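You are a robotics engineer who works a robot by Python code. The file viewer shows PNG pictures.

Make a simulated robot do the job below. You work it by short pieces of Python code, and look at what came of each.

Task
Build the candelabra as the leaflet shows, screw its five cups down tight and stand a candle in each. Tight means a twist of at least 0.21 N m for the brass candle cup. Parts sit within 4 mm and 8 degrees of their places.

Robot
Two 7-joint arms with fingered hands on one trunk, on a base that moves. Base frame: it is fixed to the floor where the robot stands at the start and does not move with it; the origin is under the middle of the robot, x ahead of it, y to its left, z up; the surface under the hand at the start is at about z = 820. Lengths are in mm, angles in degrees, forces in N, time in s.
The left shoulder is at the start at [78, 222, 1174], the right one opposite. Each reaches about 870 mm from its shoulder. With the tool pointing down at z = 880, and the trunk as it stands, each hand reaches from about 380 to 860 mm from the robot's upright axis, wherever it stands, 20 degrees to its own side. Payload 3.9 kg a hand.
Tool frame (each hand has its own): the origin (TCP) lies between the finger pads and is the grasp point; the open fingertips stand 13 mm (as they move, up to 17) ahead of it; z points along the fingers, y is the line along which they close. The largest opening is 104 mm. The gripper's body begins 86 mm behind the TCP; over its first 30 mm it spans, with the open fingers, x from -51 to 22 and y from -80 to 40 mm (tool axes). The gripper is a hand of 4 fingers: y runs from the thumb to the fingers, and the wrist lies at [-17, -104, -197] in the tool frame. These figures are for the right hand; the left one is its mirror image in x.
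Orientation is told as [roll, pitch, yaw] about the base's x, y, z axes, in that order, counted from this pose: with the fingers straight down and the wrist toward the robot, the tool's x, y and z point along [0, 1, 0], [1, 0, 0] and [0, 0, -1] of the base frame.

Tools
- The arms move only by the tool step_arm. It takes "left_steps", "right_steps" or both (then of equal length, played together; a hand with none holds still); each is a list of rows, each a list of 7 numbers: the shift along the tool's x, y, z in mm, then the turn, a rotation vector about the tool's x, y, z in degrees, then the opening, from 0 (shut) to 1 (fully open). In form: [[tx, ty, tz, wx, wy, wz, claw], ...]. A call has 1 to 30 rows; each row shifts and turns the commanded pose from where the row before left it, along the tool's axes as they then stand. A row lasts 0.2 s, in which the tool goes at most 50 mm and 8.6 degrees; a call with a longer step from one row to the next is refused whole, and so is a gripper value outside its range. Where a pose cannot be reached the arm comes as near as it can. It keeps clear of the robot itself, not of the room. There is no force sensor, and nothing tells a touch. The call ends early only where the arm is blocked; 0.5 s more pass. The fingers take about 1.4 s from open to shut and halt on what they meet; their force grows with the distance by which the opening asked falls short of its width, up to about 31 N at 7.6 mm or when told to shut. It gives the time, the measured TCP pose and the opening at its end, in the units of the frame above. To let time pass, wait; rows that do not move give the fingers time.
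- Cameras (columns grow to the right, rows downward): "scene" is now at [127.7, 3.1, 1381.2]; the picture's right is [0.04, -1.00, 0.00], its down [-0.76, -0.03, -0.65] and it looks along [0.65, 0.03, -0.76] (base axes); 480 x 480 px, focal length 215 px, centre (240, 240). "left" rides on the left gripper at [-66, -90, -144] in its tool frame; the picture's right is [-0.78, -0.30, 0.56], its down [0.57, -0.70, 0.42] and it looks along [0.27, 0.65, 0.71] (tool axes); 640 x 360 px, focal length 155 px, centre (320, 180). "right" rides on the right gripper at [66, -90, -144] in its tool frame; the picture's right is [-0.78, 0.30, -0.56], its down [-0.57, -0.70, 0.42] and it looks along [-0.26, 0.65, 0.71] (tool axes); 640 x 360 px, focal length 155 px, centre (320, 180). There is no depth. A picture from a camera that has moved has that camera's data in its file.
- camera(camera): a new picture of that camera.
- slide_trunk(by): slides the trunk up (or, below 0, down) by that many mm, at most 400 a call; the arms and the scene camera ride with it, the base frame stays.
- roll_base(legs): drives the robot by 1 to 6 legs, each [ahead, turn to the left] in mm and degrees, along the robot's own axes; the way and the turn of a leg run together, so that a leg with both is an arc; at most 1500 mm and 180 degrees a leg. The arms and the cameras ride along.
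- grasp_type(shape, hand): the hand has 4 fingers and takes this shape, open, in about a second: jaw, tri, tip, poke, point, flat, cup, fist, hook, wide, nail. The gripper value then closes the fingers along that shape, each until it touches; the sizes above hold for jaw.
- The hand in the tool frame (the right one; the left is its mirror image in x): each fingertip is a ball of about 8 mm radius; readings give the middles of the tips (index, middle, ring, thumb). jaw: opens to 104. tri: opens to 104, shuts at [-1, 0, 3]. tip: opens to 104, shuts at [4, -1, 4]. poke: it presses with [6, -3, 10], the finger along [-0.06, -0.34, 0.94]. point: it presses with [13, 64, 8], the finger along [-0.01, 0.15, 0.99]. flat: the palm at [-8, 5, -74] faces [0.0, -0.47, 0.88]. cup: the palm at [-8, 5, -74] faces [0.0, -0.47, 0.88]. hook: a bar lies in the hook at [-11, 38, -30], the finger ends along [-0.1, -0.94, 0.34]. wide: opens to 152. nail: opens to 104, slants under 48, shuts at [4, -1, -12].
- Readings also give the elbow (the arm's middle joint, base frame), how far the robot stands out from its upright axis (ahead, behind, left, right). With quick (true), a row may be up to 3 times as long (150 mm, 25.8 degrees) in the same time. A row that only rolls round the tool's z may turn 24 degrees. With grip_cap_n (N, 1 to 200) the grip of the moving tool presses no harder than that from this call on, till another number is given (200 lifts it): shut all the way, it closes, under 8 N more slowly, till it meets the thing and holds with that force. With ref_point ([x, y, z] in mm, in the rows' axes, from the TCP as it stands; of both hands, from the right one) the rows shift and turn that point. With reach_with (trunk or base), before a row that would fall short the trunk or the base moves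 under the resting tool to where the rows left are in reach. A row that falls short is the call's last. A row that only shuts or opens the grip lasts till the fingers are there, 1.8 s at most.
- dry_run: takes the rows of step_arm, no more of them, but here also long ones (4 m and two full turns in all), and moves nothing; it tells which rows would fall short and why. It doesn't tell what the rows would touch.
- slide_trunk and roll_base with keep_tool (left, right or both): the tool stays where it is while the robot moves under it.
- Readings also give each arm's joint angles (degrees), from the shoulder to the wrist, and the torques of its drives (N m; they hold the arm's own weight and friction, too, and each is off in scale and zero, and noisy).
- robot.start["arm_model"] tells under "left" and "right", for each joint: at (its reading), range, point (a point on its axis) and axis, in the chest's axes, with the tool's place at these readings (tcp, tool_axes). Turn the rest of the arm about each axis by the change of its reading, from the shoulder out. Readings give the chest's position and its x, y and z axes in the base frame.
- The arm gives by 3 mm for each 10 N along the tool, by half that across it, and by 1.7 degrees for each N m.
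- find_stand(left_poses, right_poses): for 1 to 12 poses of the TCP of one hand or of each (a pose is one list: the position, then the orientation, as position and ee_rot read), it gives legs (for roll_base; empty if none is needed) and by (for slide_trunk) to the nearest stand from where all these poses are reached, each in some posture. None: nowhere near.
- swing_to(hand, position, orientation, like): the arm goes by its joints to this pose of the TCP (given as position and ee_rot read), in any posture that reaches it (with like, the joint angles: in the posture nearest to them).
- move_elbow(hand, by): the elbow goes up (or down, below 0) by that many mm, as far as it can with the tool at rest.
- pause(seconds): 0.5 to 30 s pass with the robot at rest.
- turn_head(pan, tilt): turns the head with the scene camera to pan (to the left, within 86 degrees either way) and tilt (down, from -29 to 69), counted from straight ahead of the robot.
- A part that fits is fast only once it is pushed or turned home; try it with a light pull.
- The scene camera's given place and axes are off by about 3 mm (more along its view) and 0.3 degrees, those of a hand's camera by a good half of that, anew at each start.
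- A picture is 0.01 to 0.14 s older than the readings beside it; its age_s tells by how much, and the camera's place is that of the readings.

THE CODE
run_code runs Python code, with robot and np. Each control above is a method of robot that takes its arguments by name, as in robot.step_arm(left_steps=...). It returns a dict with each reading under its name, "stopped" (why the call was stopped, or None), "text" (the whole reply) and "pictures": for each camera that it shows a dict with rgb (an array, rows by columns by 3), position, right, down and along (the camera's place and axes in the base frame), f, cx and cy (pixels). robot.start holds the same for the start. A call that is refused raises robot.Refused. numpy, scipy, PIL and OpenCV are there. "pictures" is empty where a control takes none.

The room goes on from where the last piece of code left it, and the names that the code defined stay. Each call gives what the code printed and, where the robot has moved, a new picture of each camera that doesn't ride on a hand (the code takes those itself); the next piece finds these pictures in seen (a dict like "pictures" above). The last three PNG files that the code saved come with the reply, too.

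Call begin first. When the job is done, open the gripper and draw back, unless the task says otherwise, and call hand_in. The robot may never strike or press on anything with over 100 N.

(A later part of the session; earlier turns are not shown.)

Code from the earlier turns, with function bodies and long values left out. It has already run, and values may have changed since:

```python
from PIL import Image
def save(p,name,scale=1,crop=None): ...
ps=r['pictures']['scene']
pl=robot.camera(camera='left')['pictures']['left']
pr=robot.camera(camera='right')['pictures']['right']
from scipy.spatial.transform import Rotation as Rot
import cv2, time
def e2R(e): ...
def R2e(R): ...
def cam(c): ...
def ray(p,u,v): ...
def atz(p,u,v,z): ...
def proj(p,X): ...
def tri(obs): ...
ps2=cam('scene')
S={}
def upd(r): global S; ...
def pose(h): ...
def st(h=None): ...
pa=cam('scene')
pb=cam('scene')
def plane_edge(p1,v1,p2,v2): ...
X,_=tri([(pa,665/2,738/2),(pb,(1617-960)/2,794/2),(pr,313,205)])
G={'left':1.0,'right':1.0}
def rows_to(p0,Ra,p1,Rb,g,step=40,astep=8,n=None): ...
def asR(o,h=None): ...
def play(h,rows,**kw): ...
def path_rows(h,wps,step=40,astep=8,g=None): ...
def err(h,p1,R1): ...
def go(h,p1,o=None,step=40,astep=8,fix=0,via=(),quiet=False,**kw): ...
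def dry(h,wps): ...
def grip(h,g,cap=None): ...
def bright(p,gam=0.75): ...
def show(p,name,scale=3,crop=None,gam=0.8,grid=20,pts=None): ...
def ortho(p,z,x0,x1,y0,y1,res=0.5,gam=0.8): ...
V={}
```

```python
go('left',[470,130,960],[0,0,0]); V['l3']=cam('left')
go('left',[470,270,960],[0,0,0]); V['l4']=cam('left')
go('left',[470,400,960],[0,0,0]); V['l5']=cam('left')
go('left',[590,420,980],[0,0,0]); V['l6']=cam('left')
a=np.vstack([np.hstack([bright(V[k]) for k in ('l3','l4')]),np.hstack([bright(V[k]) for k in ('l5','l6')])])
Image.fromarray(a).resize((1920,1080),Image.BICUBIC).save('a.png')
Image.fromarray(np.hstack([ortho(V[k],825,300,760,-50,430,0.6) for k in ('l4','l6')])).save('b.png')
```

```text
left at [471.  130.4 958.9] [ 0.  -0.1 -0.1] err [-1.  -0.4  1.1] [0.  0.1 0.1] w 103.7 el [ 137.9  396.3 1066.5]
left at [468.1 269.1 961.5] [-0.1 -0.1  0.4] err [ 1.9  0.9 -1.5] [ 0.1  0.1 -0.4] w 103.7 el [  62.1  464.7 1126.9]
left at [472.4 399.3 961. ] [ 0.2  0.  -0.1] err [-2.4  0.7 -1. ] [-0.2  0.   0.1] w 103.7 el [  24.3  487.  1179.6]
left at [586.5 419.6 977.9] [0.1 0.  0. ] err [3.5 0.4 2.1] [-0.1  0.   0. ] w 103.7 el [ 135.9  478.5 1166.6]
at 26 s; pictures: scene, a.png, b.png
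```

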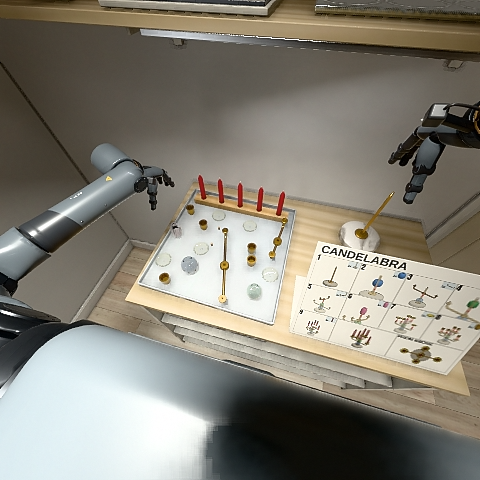

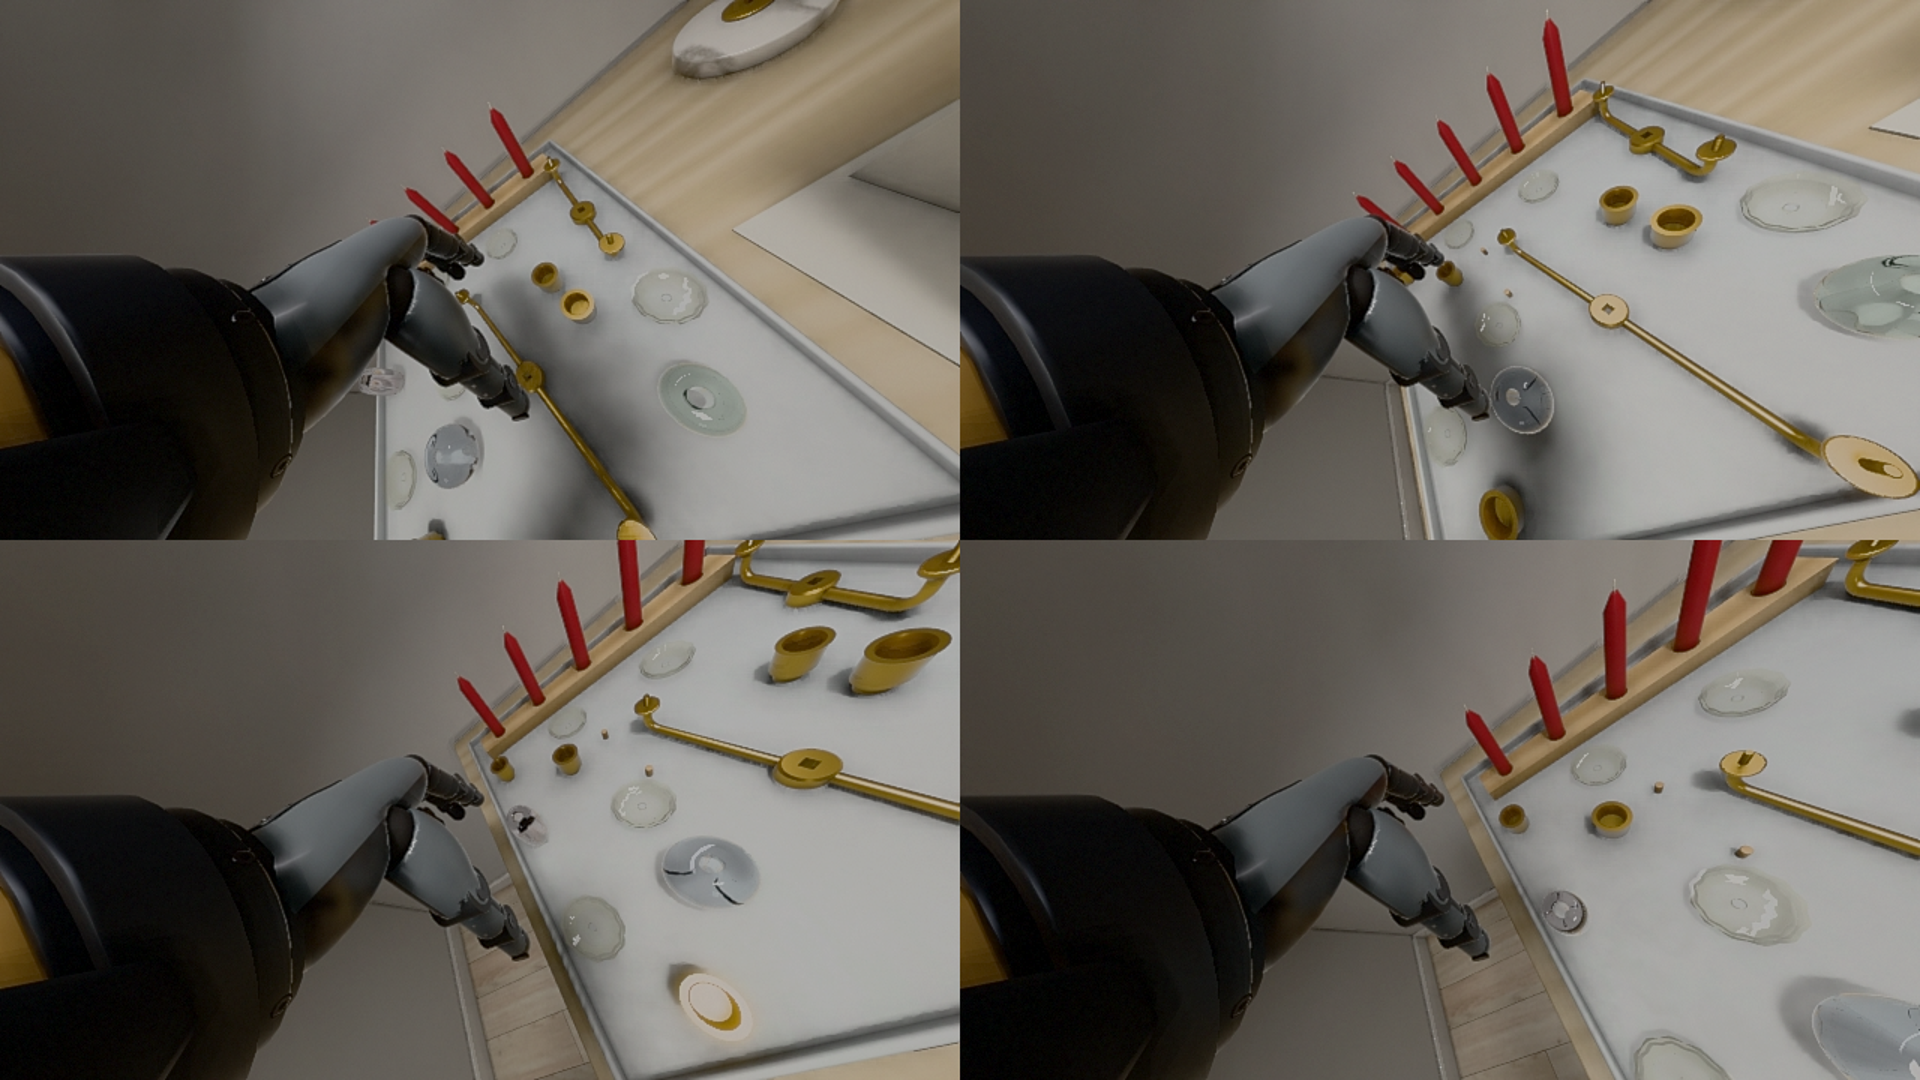

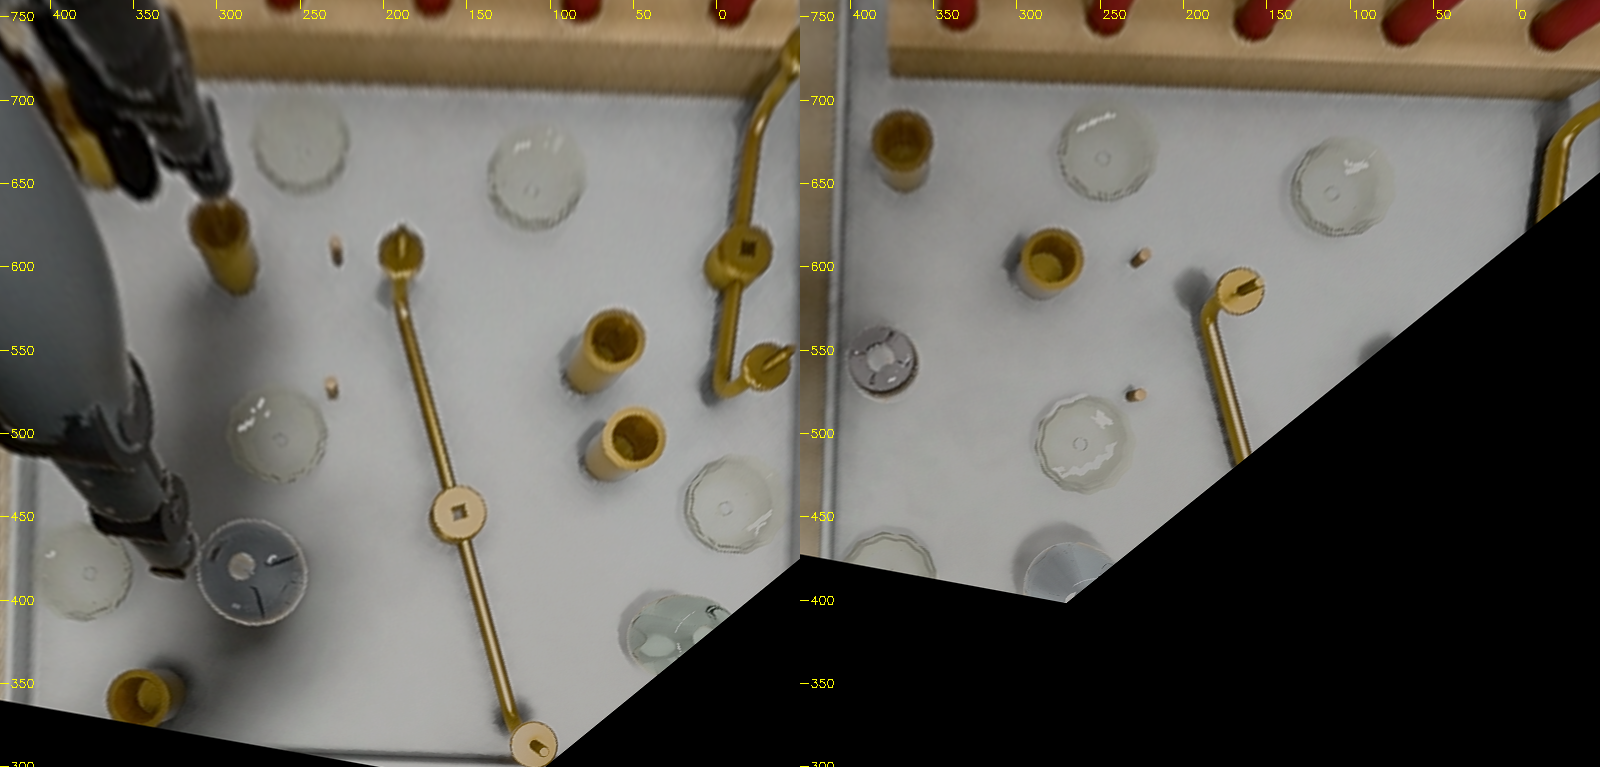

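```python
upd(robot.pause(seconds=1)); st('left')
upd(robot.pause(seconds=1)); st('left')
upd(robot.turn_head(pan=-25,tilt=35))
ims=[];ims2=[]
for sh in ['tri','tip','nail','jaw']:
    upd(robot.grasp_type(shape=sh,hand='right')); print(sh,S['right_grip_width'],S['right_fingertips'])
    for g in [0.6,0.3,0.0]:
        grip('right',g)
        if g==0.3:
            p=cam('scene'); c=proj(p,pose('right')[0]+[0,0,50]); ims.append(show(p,None,4,(c[0]-55,c[1]-55,c[0]+55,c[1]+55),grid=0))
            ims2.append(show(cam('right'),None,2,(200,100,420,320),grid=0))
    grip('right',1)
Image.fromarray(np.vstack([np.hstack(ims),np.hstack(ims2)])).save('a.png')
```

```text
left [586.8 419.8 977.6] [0.1 0.  0. ] w 103.7 q [  9.2  64.3 -15.  102.9  49.4 -56.4  25.2] el [ 135.9  478.5 1166.6]
t 26.8 chest [0.4, -0.7, 1292.4] base [-3.7, -3.4, -0.0]
left [586.8 419.7 977.7] [0.1 0.  0. ] w 103.7 q [  9.2  64.3 -15.  102.9  49.4 -56.4  25.2] el [ 135.9  478.5 1166.6]
t 27.8 chest [0.2, -0.7, 1292.4] base [-3.7, -3.4, -0.0]
tri 103.7 [[11.9, 58.7, 3.5], [-11.0, 60.6, 4.1], [-30.5, -7.8, -49.8], [0.2, -60.2, 1.2]]
right w 62.2 [[10.3, 37.6, 4.4], [-11.5, 39.8, 4.6], [-30.4, -6.4, -53.6], [0.3, -38.9, 2.7]]
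right w 27.3 [[8.5, 18.7, 4.0], [-11.2, 20.0, 2.8], [-29.9, -7.5, -55.7], [1.1, -17.1, 2.2]]
right w 0.0 [[6.7, 4.7, 3.6], [-11.1, 2.2, 3.1], [-29.9, -7.5, -55.7], [0.2, -4.4, 2.4]]
right w 101.3 [[12.1, 59.0, 3.2], [-10.8, 60.4, 3.2], [-30.0, -7.3, -53.2], [-0.4, -60.2, 1.2]]
tip 98.1 [[11.9, 58.4, 2.7], [-10.8, -3.1, -43.5], [-30.0, -7.3, -53.2], [-0.4, -60.2, 1.2]]
right w 61.8 [[9.8, 37.6, 4.3], [-11.0, -4.1, -46.6], [-30.0, -7.3, -53.2], [0.2, -40.1, 3.1]]
right w 27.3 [[8.6, 21.4, 4.0], [-11.5, -3.7, -46.0], [-30.0, -7.3, -53.2], [0.1, -23.3, 3.0]]
right w 0.0 [[8.0, 1.9, 3.6], [-10.8, -3.1, -47.1], [-30.0, -7.3, -53.2], [-0.4, -6.0, 2.9]]
right w 95.6 [[12.2, 56.9, 4.2], [-10.9, -3.6, -45.7], [-30.0, -7.3, -53.2], [-0.6, -59.6, 1.2]]
nail 95.6 [[12.2, 56.9, 4.2], [-10.9, -3.6, -45.7], [-30.0, -7.3, -53.2], [-0.6, -59.6, 1.2]]
right w 66.8 [[8.6, 25.0, 0.9], [-11.5, -3.7, -49.2], [-30.5, -6.4, -55.1], [-0.2, -26.8, -2.5]]
right w 31.1 [[8.3, 22.0, -11.1], [-11.3, -2.9, -46.6], [-30.2, -6.8, -53.3], [-0.4, -22.4, -13.7]]
right w 0.1 [[7.1, 3.9, -10.7], [-11.3, -2.9, -46.6], [-30.2, -6.8, -53.3], [0.9, -7.9, -11.5]]
right w 95.9 [[11.9, 57.0, 3.1], [-11.3, -2.9, -46.6], [-30.2, -6.8, -53.3], [-0.4, -60.3, 1.1]]
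jaw 93.1 [[11.7, 59.2, 3.4], [-11.0, 54.4, 4.4], [-33.7, 53.1, 1.2], [-0.4, -60.3, 1.1]]
right w 63.6 [[9.3, 38.9, 3.5], [-10.8, 39.2, 4.2], [-32.9, 38.2, 0.0], [-0.7, -41.1, 2.4]]
right w 31.0 [[8.7, 22.9, 3.8], [-10.1, 23.1, 4.0], [-32.4, 24.0, 0.9], [0.0, -23.8, 2.0]]
right w 0.0 [[6.7, 4.6, 4.1], [-10.5, 4.5, 4.4], [-29.7, 4.1, 1.0], [-0.7, -7.9, 2.8]]
right w 102.9 [[12.0, 56.5, 4.3], [-11.0, 59.9, 4.0], [-33.8, 59.9, 0.1], [-0.4, -60.5, 1.2]]
at 59 s; pictures: scene, a.png
```

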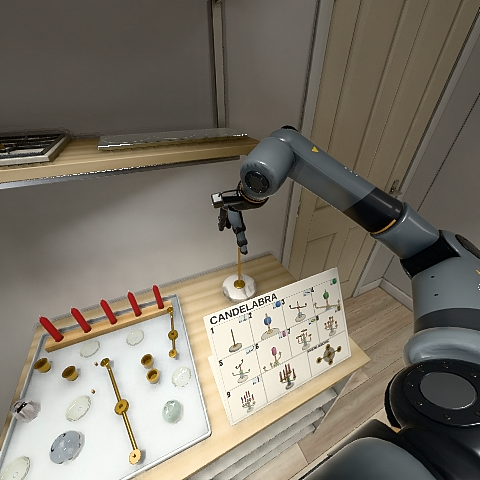

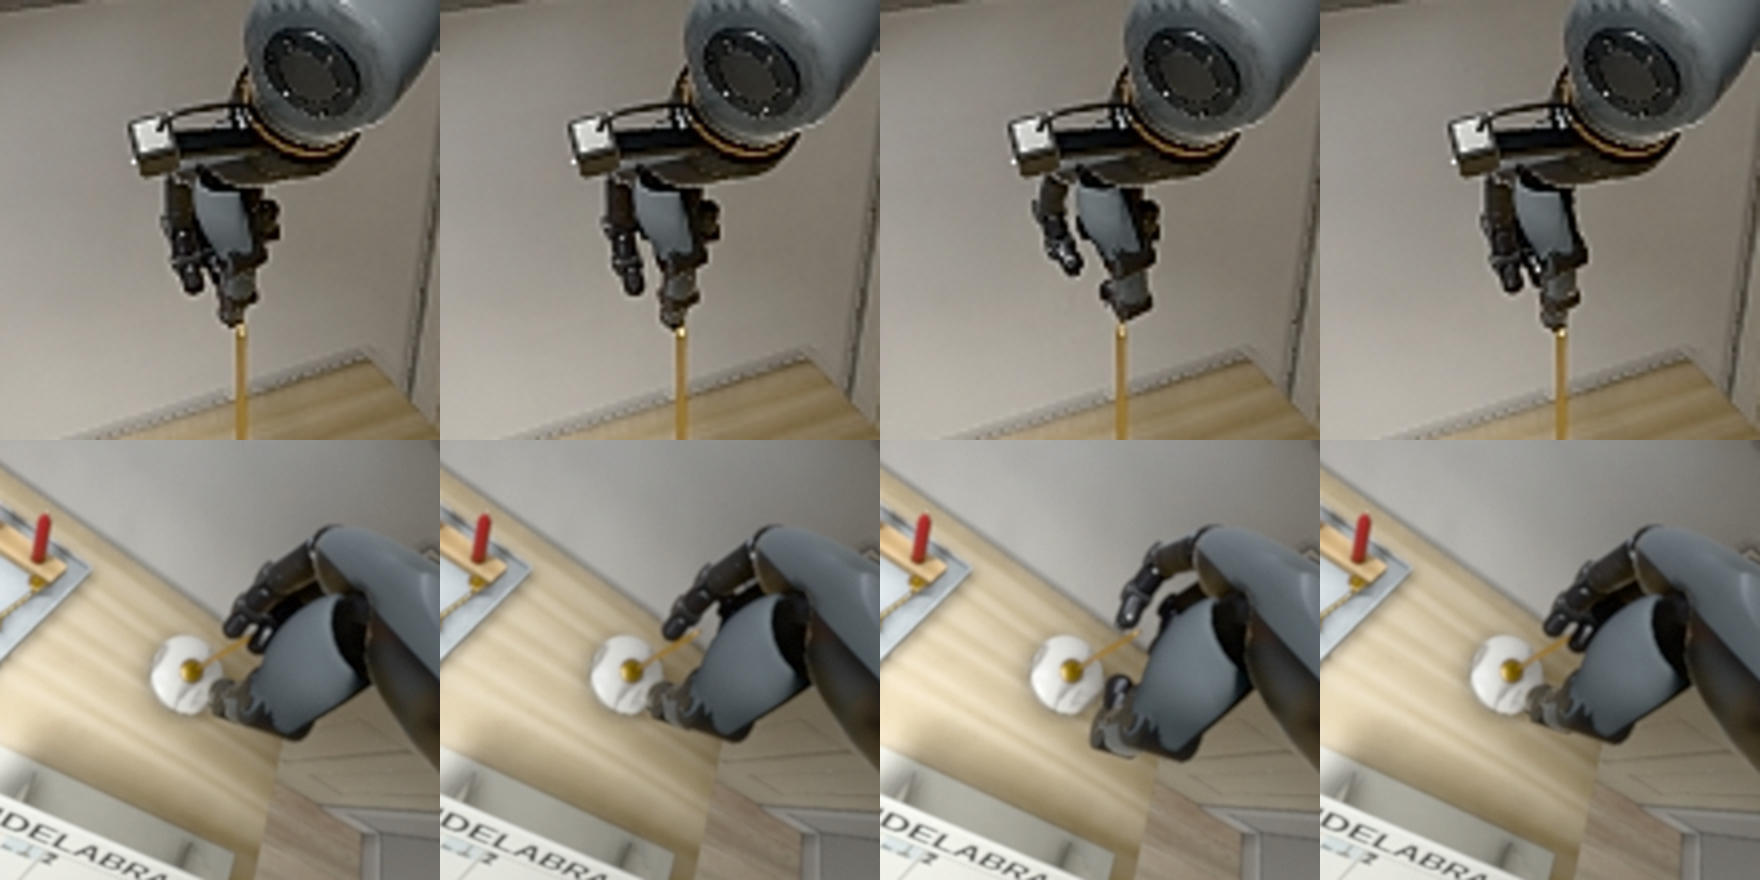

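```python
AM=robot.start['arm_model']
def rotm(a,t):
    K=np.array([[0,-a[2],a[1]],[a[2],0,-a[0]],[-a[1],a[0],0]]);return np.eye(3)+np.sin(t)*K+(1-np.cos(t))*K@K
AMn={h:dict(at=np.array(m['at']),pt=np.array(m['point']),ax=np.array(m['axis'])/np.linalg.norm(m['axis'],axis=1)[:,None],tcp=np.array(m['tcp']),R=np.array(m['tool_axes']).T,rng=np.array(m['range'])) for h,m in AM.items()}
def chest(): return np.array(S['chest position']),np.array(S['chest axes']).T
def fk(h,q,ch=None):
    m=AMn[h]; t,R=ch if ch is not None else chest(); P=[];A=[]
    for i in range(7):
        P.append(R@m['pt'][i]+t);A.append(R@m['ax'][i])
        Ri=rotm(m['ax'][i],np.radians(q[i]-m['at'][i]))
        t=t+R@(m['pt'][i]-Ri@m['pt'][i]);R=R@Ri
    return R@m['tcp']+t,R@m['R'],np.array(P),np.array(A)
def jac(h,q,ch=None):
    p,R,P,A=fk(h,q,ch); return np.vstack([np.cross(A,p-P).T,A.T]),p,R,P
def ik(h,p1,R1,q0,ch=None,it=60,margin=3):
    q=np.array(q0,float);rng=AMn[h]['rng']
    for k in range(it):
        J,p,R,P=jac(h,q,ch); J=J.copy();J[:3]/=300
        e=np.r_[(p1-p)/300,Rot.from_matrix(R1@R.T).as_rotvec()]
        if np.linalg.norm(e)<1e-3: return q,True
        dq=J.T@np.linalg.solve(J@J.T+2e-3*np.eye(6),e)
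        lim=((q<=rng[:,0]+margin+1e-6)&(dq<0))|((q>=rng[:,1]-margin-1e-6)&(dq>0))
        if lim.any():
            J[:,lim]=0;dq=J.T@np.linalg.solve(J@J.T+2e-3*np.eye(6),e)
        q=np.clip(q+np.clip(np.degrees(dq),-15,15),rng[:,0]+margin,rng[:,1]-margin)
    return q,np.linalg.norm(e)<4e-3
for h in ('left','right'):
    p,R,P,A=fk(h,S[h+'_joint angles']); print(h,p-pose(h)[0],R2e(R),'\n',P)
t0=time.time()
print(dry('right',[([620,-420,1130],[0,0,0]),([720,-420,1000],[0,0,0])]))
go('right',[620,-420,1130],[0,0,0]); V['r1']=cam('right'); st('right')
print('wall',time.time()-t0)
show(V['r1'],'a.png',3,(0,0,400,360))
```

```text
left [1.34 0.59 0.83] [ 0.03 -0.14 -0.03] 
 [[  70.    152.8  1292.49]
 [  73.29  222.26 1292.68]
 [  82.75  300.22 1255.86]
 [ 134.    477.37 1167.27]
 [ 245.67  463.66 1155.86]
 [ 483.28  437.05 1174.78]
 [ 516.38  437.04 1130.97]]
right [-1.33 -0.61  0.58] [-0.03  0.11  0.  ] 
 [[  70.   -154.2  1292.49]
 [  85.48 -221.71 1299.16]
 [ 122.2  -299.68 1289.41]
 [ 232.76 -471.62 1280.17]
 [ 321.08 -424.09 1332.4 ]
 [ 433.84 -229.91 1416.49]
 [ 466.85 -229.86 1372.43]]
right hand would fall short: row 1, 2 (row 1: joint 7 at its end (1 is at the shoulder); short by 8.0 mm and 0.0 degrees; another posture of the arm reaches the last pose; with reach_with the robot looks for a place from which the rows are in reach)
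right fingertips at the last pose, as now bent (base frame): [[775.0, -408.0, 997.0], [779.0, -431.0, 997.0], [779.0, -455.0, 1001.0], [659.0, -420.0, 1000.0]]
right at [ 619.1 -416.7 1130.5] [-0.1  0.1 -0.6] err [ 0.9 -3.3 -0.5] [ 0.1 -0.1  0.6] w 103.0 el [ 176.4 -498.1 1329.5]
right [ 619.1 -416.7 1130.5] [-0.1  0.1 -0.6] w 103.0 q [  48.9   90.3  -46.9   82.5  -88.7   53.5 -172.7] el [ 176.4 -498.1 1329.5]
t 61.3 chest [0.4, -0.8, 1292.0] base [-3.7, -3.4, -0.0]
wall 3.6498358249664307
at 61 s; pictures: scene, a.png
```

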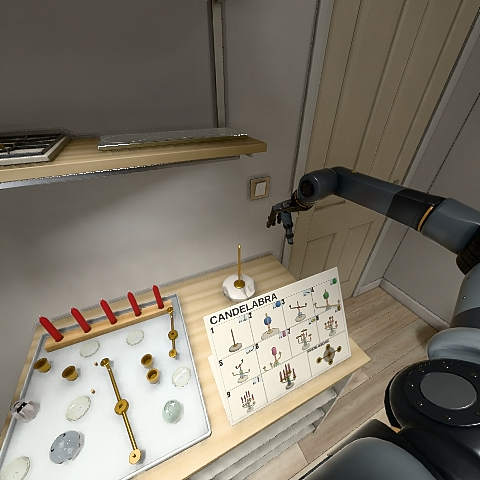

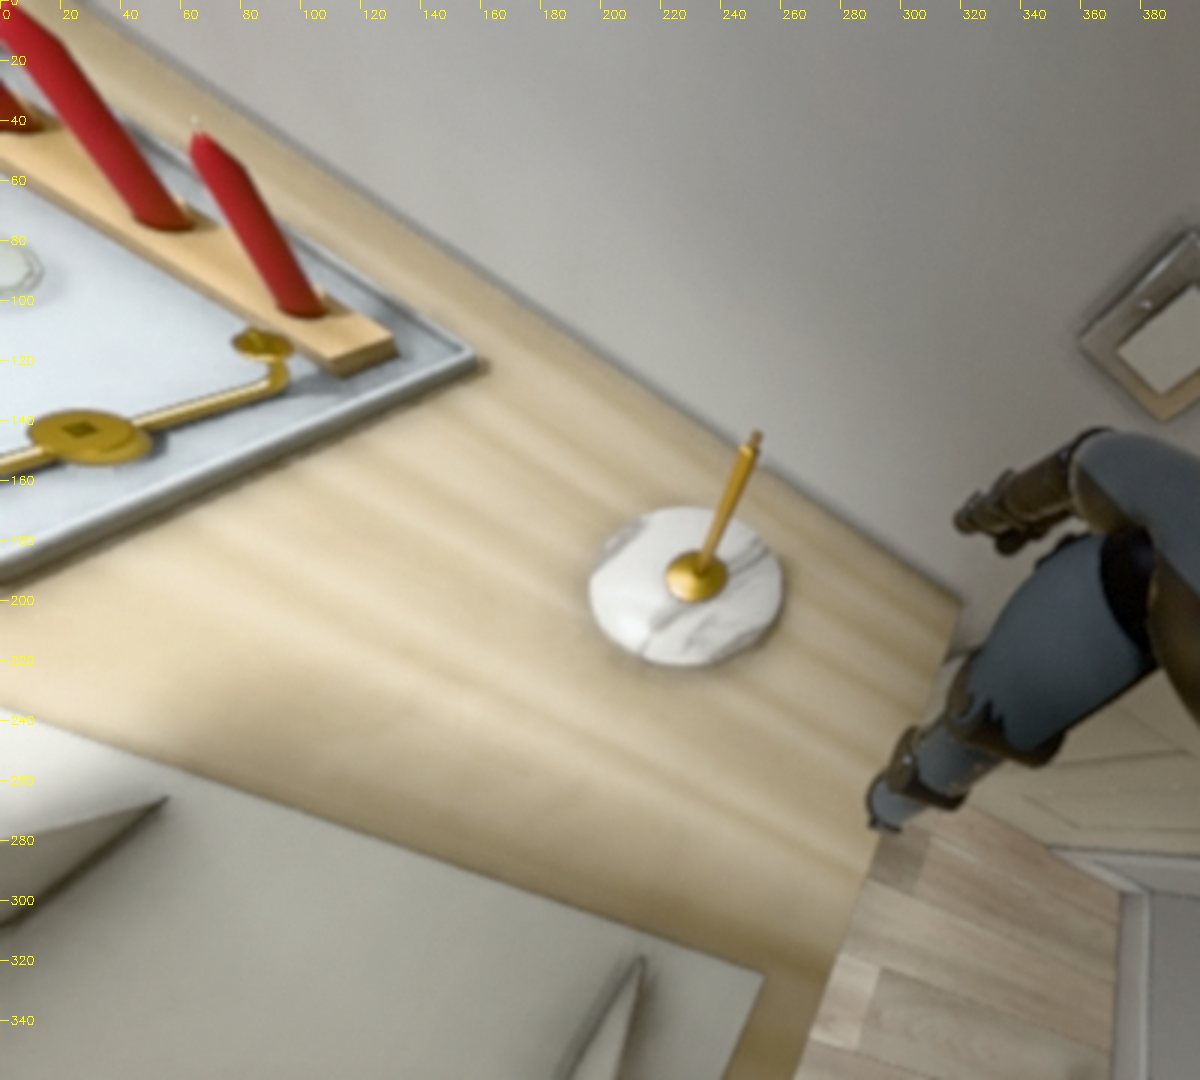

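```python
go('right',[540,-330,1170],[0,0,0])
go('left',[520,330,1150],[0,0,0])
r=upd(robot.roll_base(legs=[[-380,0]])); st()
upd(robot.turn_head(pan=0,tilt=55))
```

```text
right at [ 538.8 -334.3 1171. ] [-0.2 -0.1  0.7] err [ 1.2  4.3 -1. ] [ 0.2  0.1 -0.7] w 103.0 el [ 123.1 -500.5 1376.3]
left at [ 520.7  331.2 1150.8] [-0.4 -0.3  0.1] err [-0.7 -1.2 -0.8] [ 0.4  0.3 -0.1] w 103.7 el [ 120.7  505.8 1231.5]
left [ 140.9  331.7 1151.3] [-0.4 -0.2  0.1] w 103.7 q [  7.6  75.8   2.6 130.3  61.3 -78.4  41.5] el [-256.8  502.7 1227.2]
right [ 159.1 -332.3 1171.4] [-0.2 -0.2  0.7] w 103.0 q [  47.9  104.6  -42.8  107.8  -88.5   55.  -155.8] el [-250.8 -497.4 1377.8]
t 67.7 chest [-379.7, 0.0, 1292.5] base [-376.8, 0.4, 0.3]
at 69 s; pictures: scene
```

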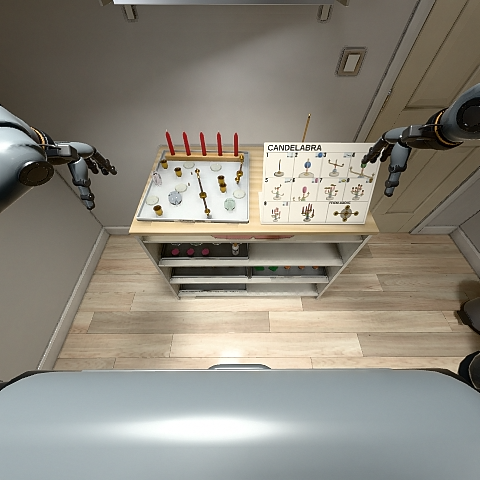

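```python
p=cam('scene')
for n,(u,v) in dict(corner=(108,232),wall=(50,368),cabL=(180,298),cabR=(318,297),bin=(462,320)).items(): print(n,atz(p,u,v,0))
q,ok=ik('right',np.array([140,-300,1150.]),e2R([0,0,0]),[20,65,-10,125,55,-85,45]); print(q,ok)
r=upd(robot.swing_to(hand='right',position=[140,-300,1150],orientation=[0,0,0],like=[float(x) for x in q])); st()
```

```text
corner [ 876.97 1150.94    0.  ]
wall [-145.08 1138.13    0.  ]
cabL [285.43 428.07   0.  ]
cabR [ 292.49 -559.36    0.  ]
bin [  132.66 -1496.18     0.  ]
[ 13.06  68.89  -1.97 132.95  55.47 -85.51  43.89] True
left [ 141.4  331.5 1150.4] [-0.4 -0.2  0.1] w 103.7 q [  7.4  75.8   2.6 130.3  61.1 -78.2  41.5] el [-255.6  503.  1227.8]
right [ 139.6 -300.3 1150.4] [ 0.2 -0.1  0. ] w 103.0 q [ 13.   68.4  -1.9 132.9  55.1 -85.7  43.7] el [-234.6 -488.9 1198.8]
t 73.7 chest [-377.8, 0.2, 1293.8] base [-376.7, 0.4, 0.3]
at 74 s; pictures: scene
```

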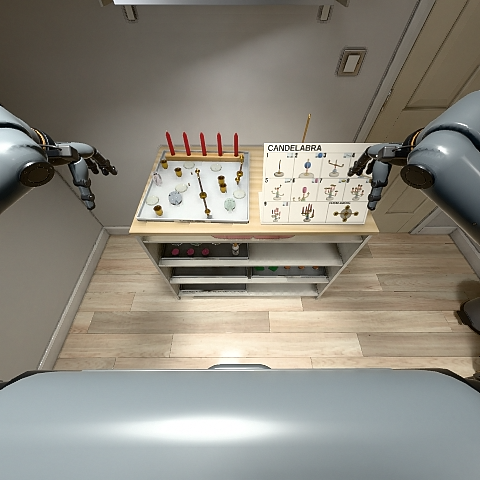

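```python
r=upd(robot.roll_base(legs=[[0,-60],[280,0],[0,60]])); st()
print(dry('left',[([300,-60,1100],[0,-30,0]),([353,-60,1019],[0,-58.7,0]),([353,-200,1019],[0,-58.7,0]),([353,-300,1019],[0,-58.7,0])]))
```

```text
left [ 285.3   82.  1150.4] [-0.3 -0.1 -0.6] w 103.7 q [  7.5  75.8   2.5 130.2  61.1 -78.2  41.5] el [-111.2  260.1 1231.2]
right [ 274.1 -548.7 1151.4] [ 0.1  0.  -0.8] w 103.0 q [ 13.1  68.4  -1.9 133.   55.2 -85.8  43.7] el [-101.2 -733.7 1195.8]
t 81.1 chest [-239.5, -242.9, 1293.1] base [-241.4, -243.3, -0.5]
every row is in reach
left fingertips at the last pose, as now bent (base frame): [[386.0, -312.0, 1069.0], [387.0, -289.0, 1069.0], [384.0, -265.0, 1071.0], [322.0, -301.0, 968.0]]
at 81 s; pictures: scene
```

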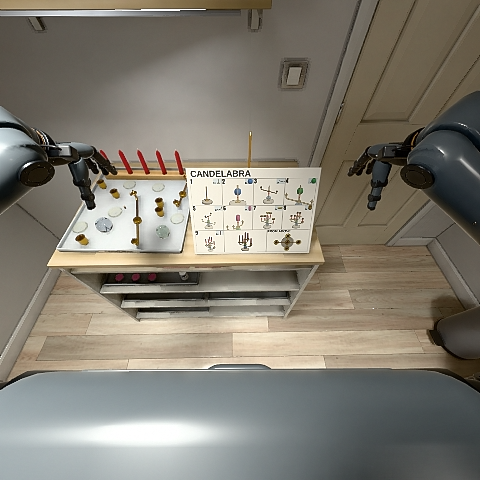

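```python
p=seen['scene']
TL,e1=tri([(p,188,168),(ps,291,218.5),(pa,577/2,768/2),(pb,(1529-960)/2,866/2)]);print(TL,e1)
BL,e1=tri([(p,195,255),(ps,279,336),(ps2,531/2.5,764/2.5)]);print(BL,e1)
TR,e1=tri([(p,321,167.5),(ps2,784/2.5,335/2.5)]);print(TR,e1)
BR,e1=tri([(p,310,254),(ps,453,344),(ps2,813/2.5,583/2.5)]);print(BR,e1)
ex=(BR-BL)/np.linalg.norm(BR-BL); ey=TL-BL; ey-=ex*(ex@ey); H=np.linalg.norm(ey); ey/=H; nn=np.cross(ex,ey); print(H,nn)
def leaf(p,u0,u1,v0,v1,res=0.3):
    us=np.arange(u0,u1,res);vs=np.arange(v1,v0,-res);Vv,U=np.meshgrid(vs,us,indexing='ij')
    uv=proj(p,BL+U[...,None]*ex+Vv[...,None]*ey)-0.5
    return cv2.remap(bright(p,0.8),uv[...,0].astype(np.float32),uv[...,1].astype(np.float32),cv2.INTER_CUBIC)
for k,y in enumerate([-40,-230]):
    c=BL+ey*210+nn*60; c[1]=y
    go('left',c,[0,-58.7,0],via=[([290,-40,1100],[0,-40,0])] if k==0 else [])
    V['f%d'%k]=cam('left')
Image.fromarray(leaf(V['f0'],0,260,0,300,0.25)).save('a.png')
Image.fromarray(leaf(V['f1'],170,430,0,300,0.25)).save('b.png')
```

```text
[ 457.31  -89.76 1071.94] [array([-0.01,  0.17]), array([ 0.29, -0.68]), array([-0.37,  0.83]), array([ 0.17, -0.21])]
[298.63 -86.29 813.39] [array([ 0.58, -0.83]), array([-0.62,  0.34]), array([0.29, 0.86])]
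[ 442.14 -502.88 1080.9 ] [array([-0.02,  0.06]), array([ 0.01, -0.05])]
[ 296.44 -512.29  812.17] [array([ 0.25, -0.57]), array([-0.66,  1.12]), array([ 0.06, -0.25])]
303.36694103388726 [-0.85  0.    0.52]
left at [ 358.2  -40.9 1025. ] [  0.2 -58.6  -0.1] err [-0.86  0.9  -1.25] [-0.1  -0.1  -0.07] w 103.8 el [-176.   121.8 1040.1]
left at [ 355.5 -229.  1022.8] [ -0.8 -58.6   0.2] err [ 1.84 -1.    0.95] [ 0.42 -0.1   0.48] w 103.8 el [-117.    20.5 1011. ]
at 85 s; pictures: scene, a.png, b.png
```

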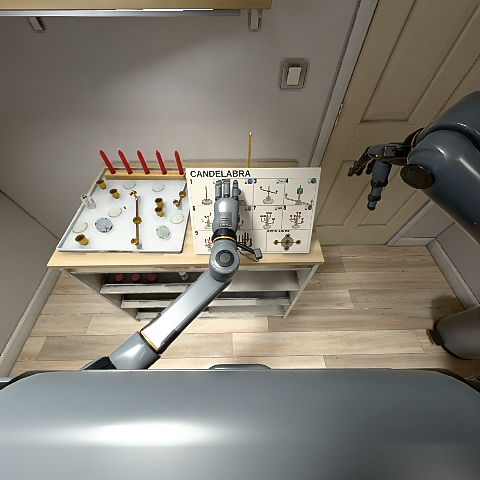

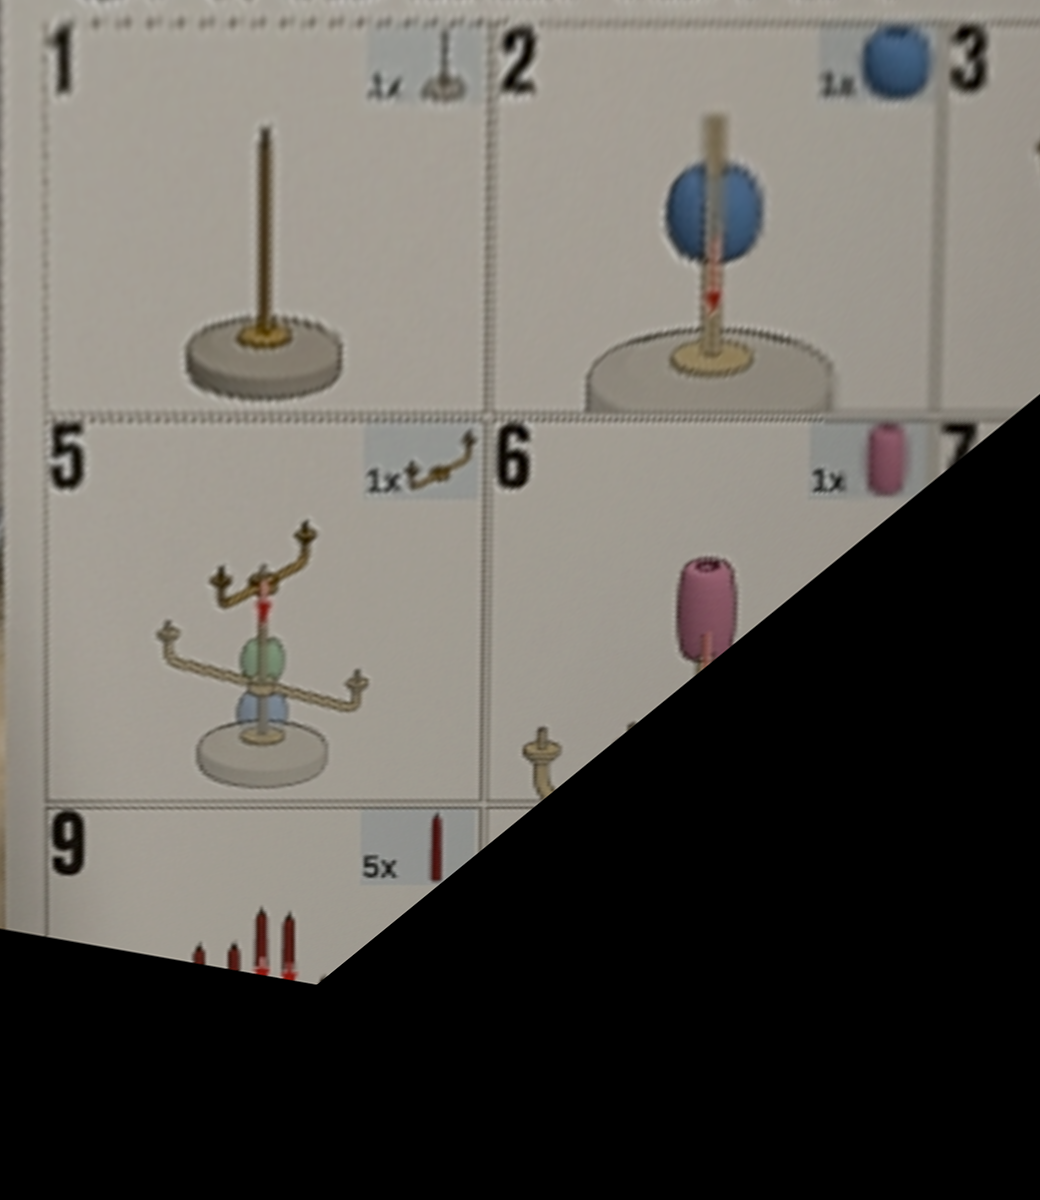

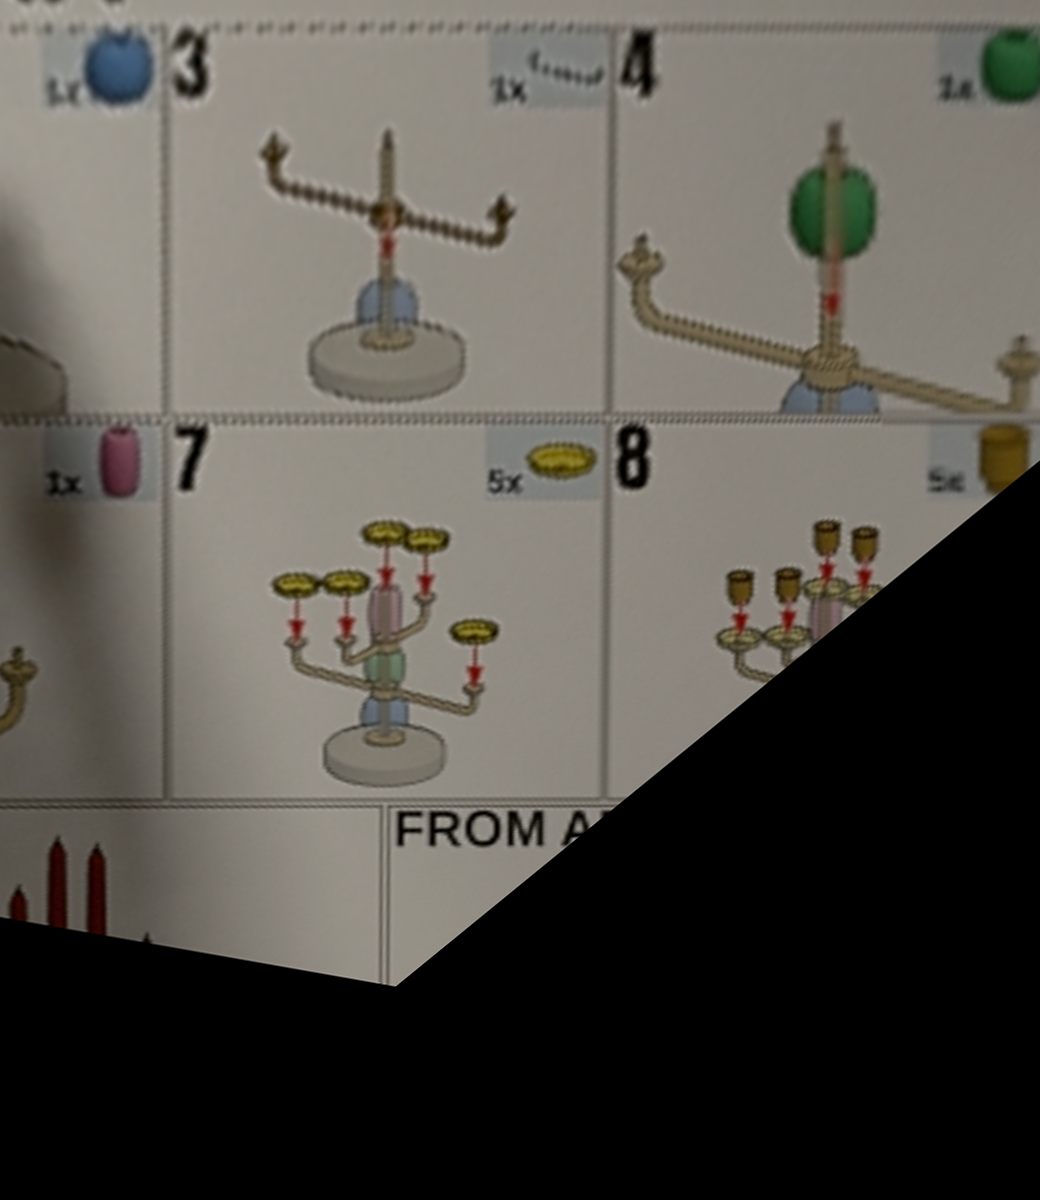

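```python
for k,y in enumerate([-320,-120]):
    c=BL+ey*120+nn*60; c[1]=y
    go('left',c,[0,-58.7,0]); V['g%d'%k]=cam('left')
Image.fromarray(leaf(V['g0'],260,430,0,200,0.2)).save('a.png')
Image.fromarray(leaf(V['g1'],50,270,0,150,0.2)).save('b.png')
c=BL+ey*230+nn*100; c[1]=-120
go('left',c,[0,-58.7,0]); go('left',[300,0,1160],[0,0,0]); st()
```

```text
left at [ 311.7 -321.6  947.7] [  0.5 -58.9   0.1] err [-1.44  1.6  -0.65] [-0.26  0.2  -0.53] w 103.8 el [ -97.3  -23.4 1011. ]
left at [ 310.8 -119.2  946. ] [  0.3 -58.6  -0.6] err [-0.54 -0.8   1.05] [-0.16 -0.1   0.34] w 103.8 el [-146.2  129.8 1045.4]
left at [ 332.8 -118.2 1062.4] [ -0.6 -58.9   0.7] err [ 0.91 -1.8  -0.68] [ 0.31  0.2  -0.19] w 103.8 el [-142.4  129.2 1046.4]
left at [ 302.5   -0.2 1157.3] [ 0.1  0.2 -0.1] err [-2.5  0.2  2.7] [-0.1 -0.2  0.1] w 103.8 el [ -29.4  195.5 1153.2]
left [ 302.5   -0.2 1157.3] [ 0.1  0.2 -0.1] w 103.8 q [ 25.6  53.5 -10.5 130.3  44.7 -98.4  44.3] el [ -29.4  195.5 1153.2]
right [ 274.5 -549.1 1150.2] [ 0.1  0.  -0.8] w 103.0 q [ 13.1  68.4  -1.9 133.   55.1 -85.8  43.7] el [-102.  -734.1 1194.1]
t 92.1 chest [-237.5, -242.9, 1293.3] base [-241.4, -243.3, -0.6]
at 92 s; pictures: scene, a.png, b.png
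```

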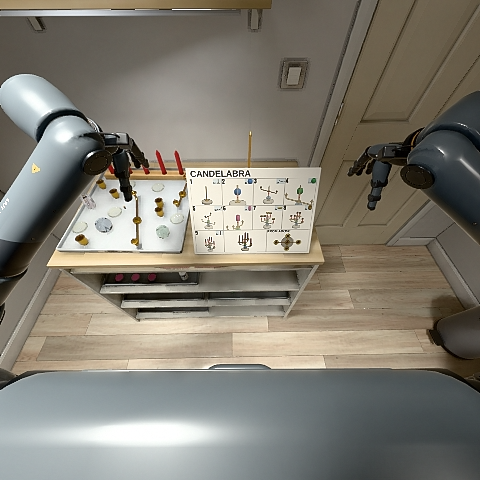

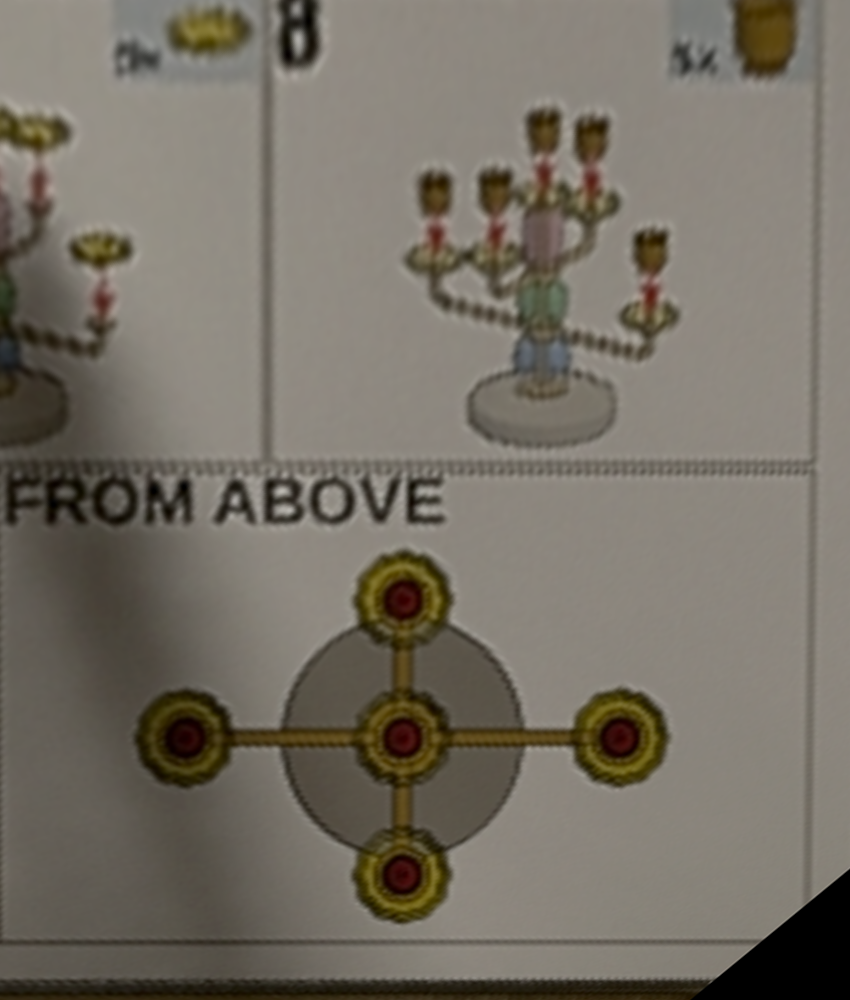

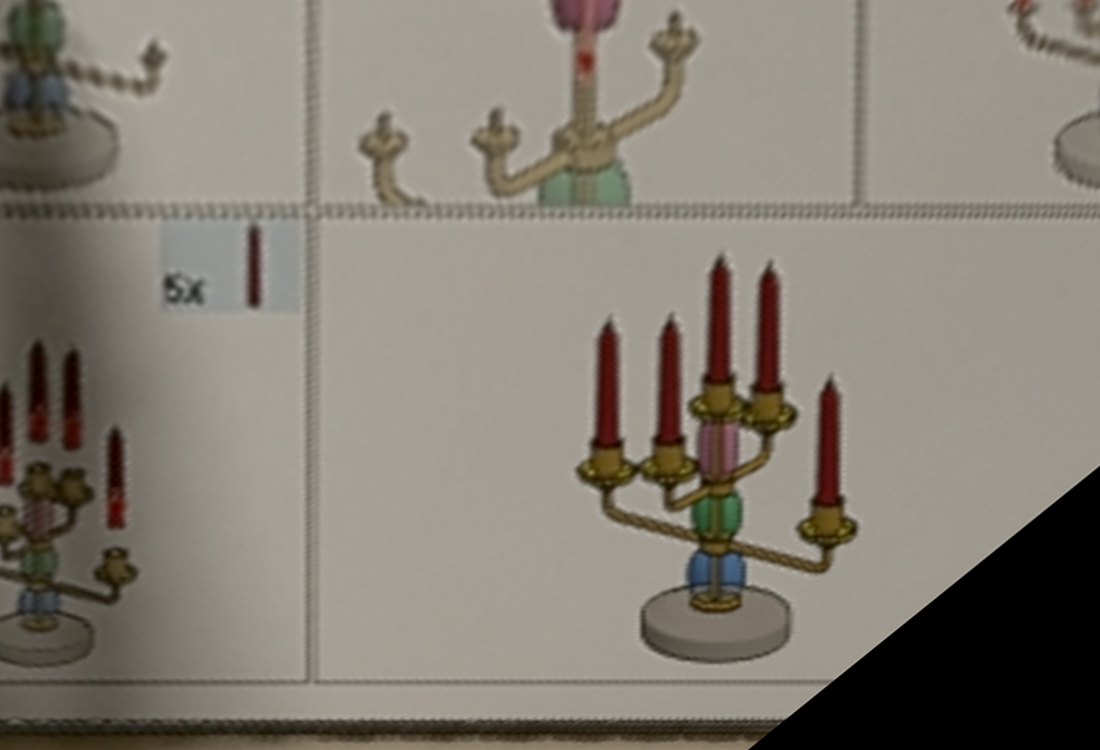

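```python
print(dry('left',[([200,-80,1000],[0,25,-30])]))
go('left',[200,-80,1000],[0,25,-30],via=[([220,-40,1150],[0,10,-10])]); p=cam('left'); V['base']=p
show(p,'a.png',2)
Image.fromarray(ortho(p,250,-600,320,-650,150,1.0)).save('b.png'); st(); print(S['stands out'])
```

```text
every row is in reach
left fingertips at the last pose, as now bent (base frame): [[238.0, -117.0, 975.0], [250.0, -98.0, 974.0], [263.0, -78.0, 978.0], [151.0, -54.0, 1027.0]]
left at [ 197.4  -81.2 1003.9] [  0.3  25.1 -30. ] err [ 2.6  1.2 -3.9] [-0.29  0.05  0.13] w 103.8 el [ -28.5  198.8 1159. ]
left [ 197.4  -81.2 1003.9] [  0.3  25.1 -30. ] w 103.8 q [ 26.4  57.  -36.5 131.3  57.1 -92.8  32.8] el [ -28.5  198.8 1159. ]
right [ 272.6 -549.8 1151.1] [ 0.1 -0.1 -0.8] w 103.0 q [ 13.2  68.4  -1.9 133.   55.2 -85.8  43.7] el [-102.1 -730.8 1199.9]
t 94.2 chest [-240.1, -242.9, 1292.4] base [-241.4, -243.3, -0.6]
[595.0, 238.0, 520.0, 567.0]
at 94 s; pictures: scene, a.png, b.png
```

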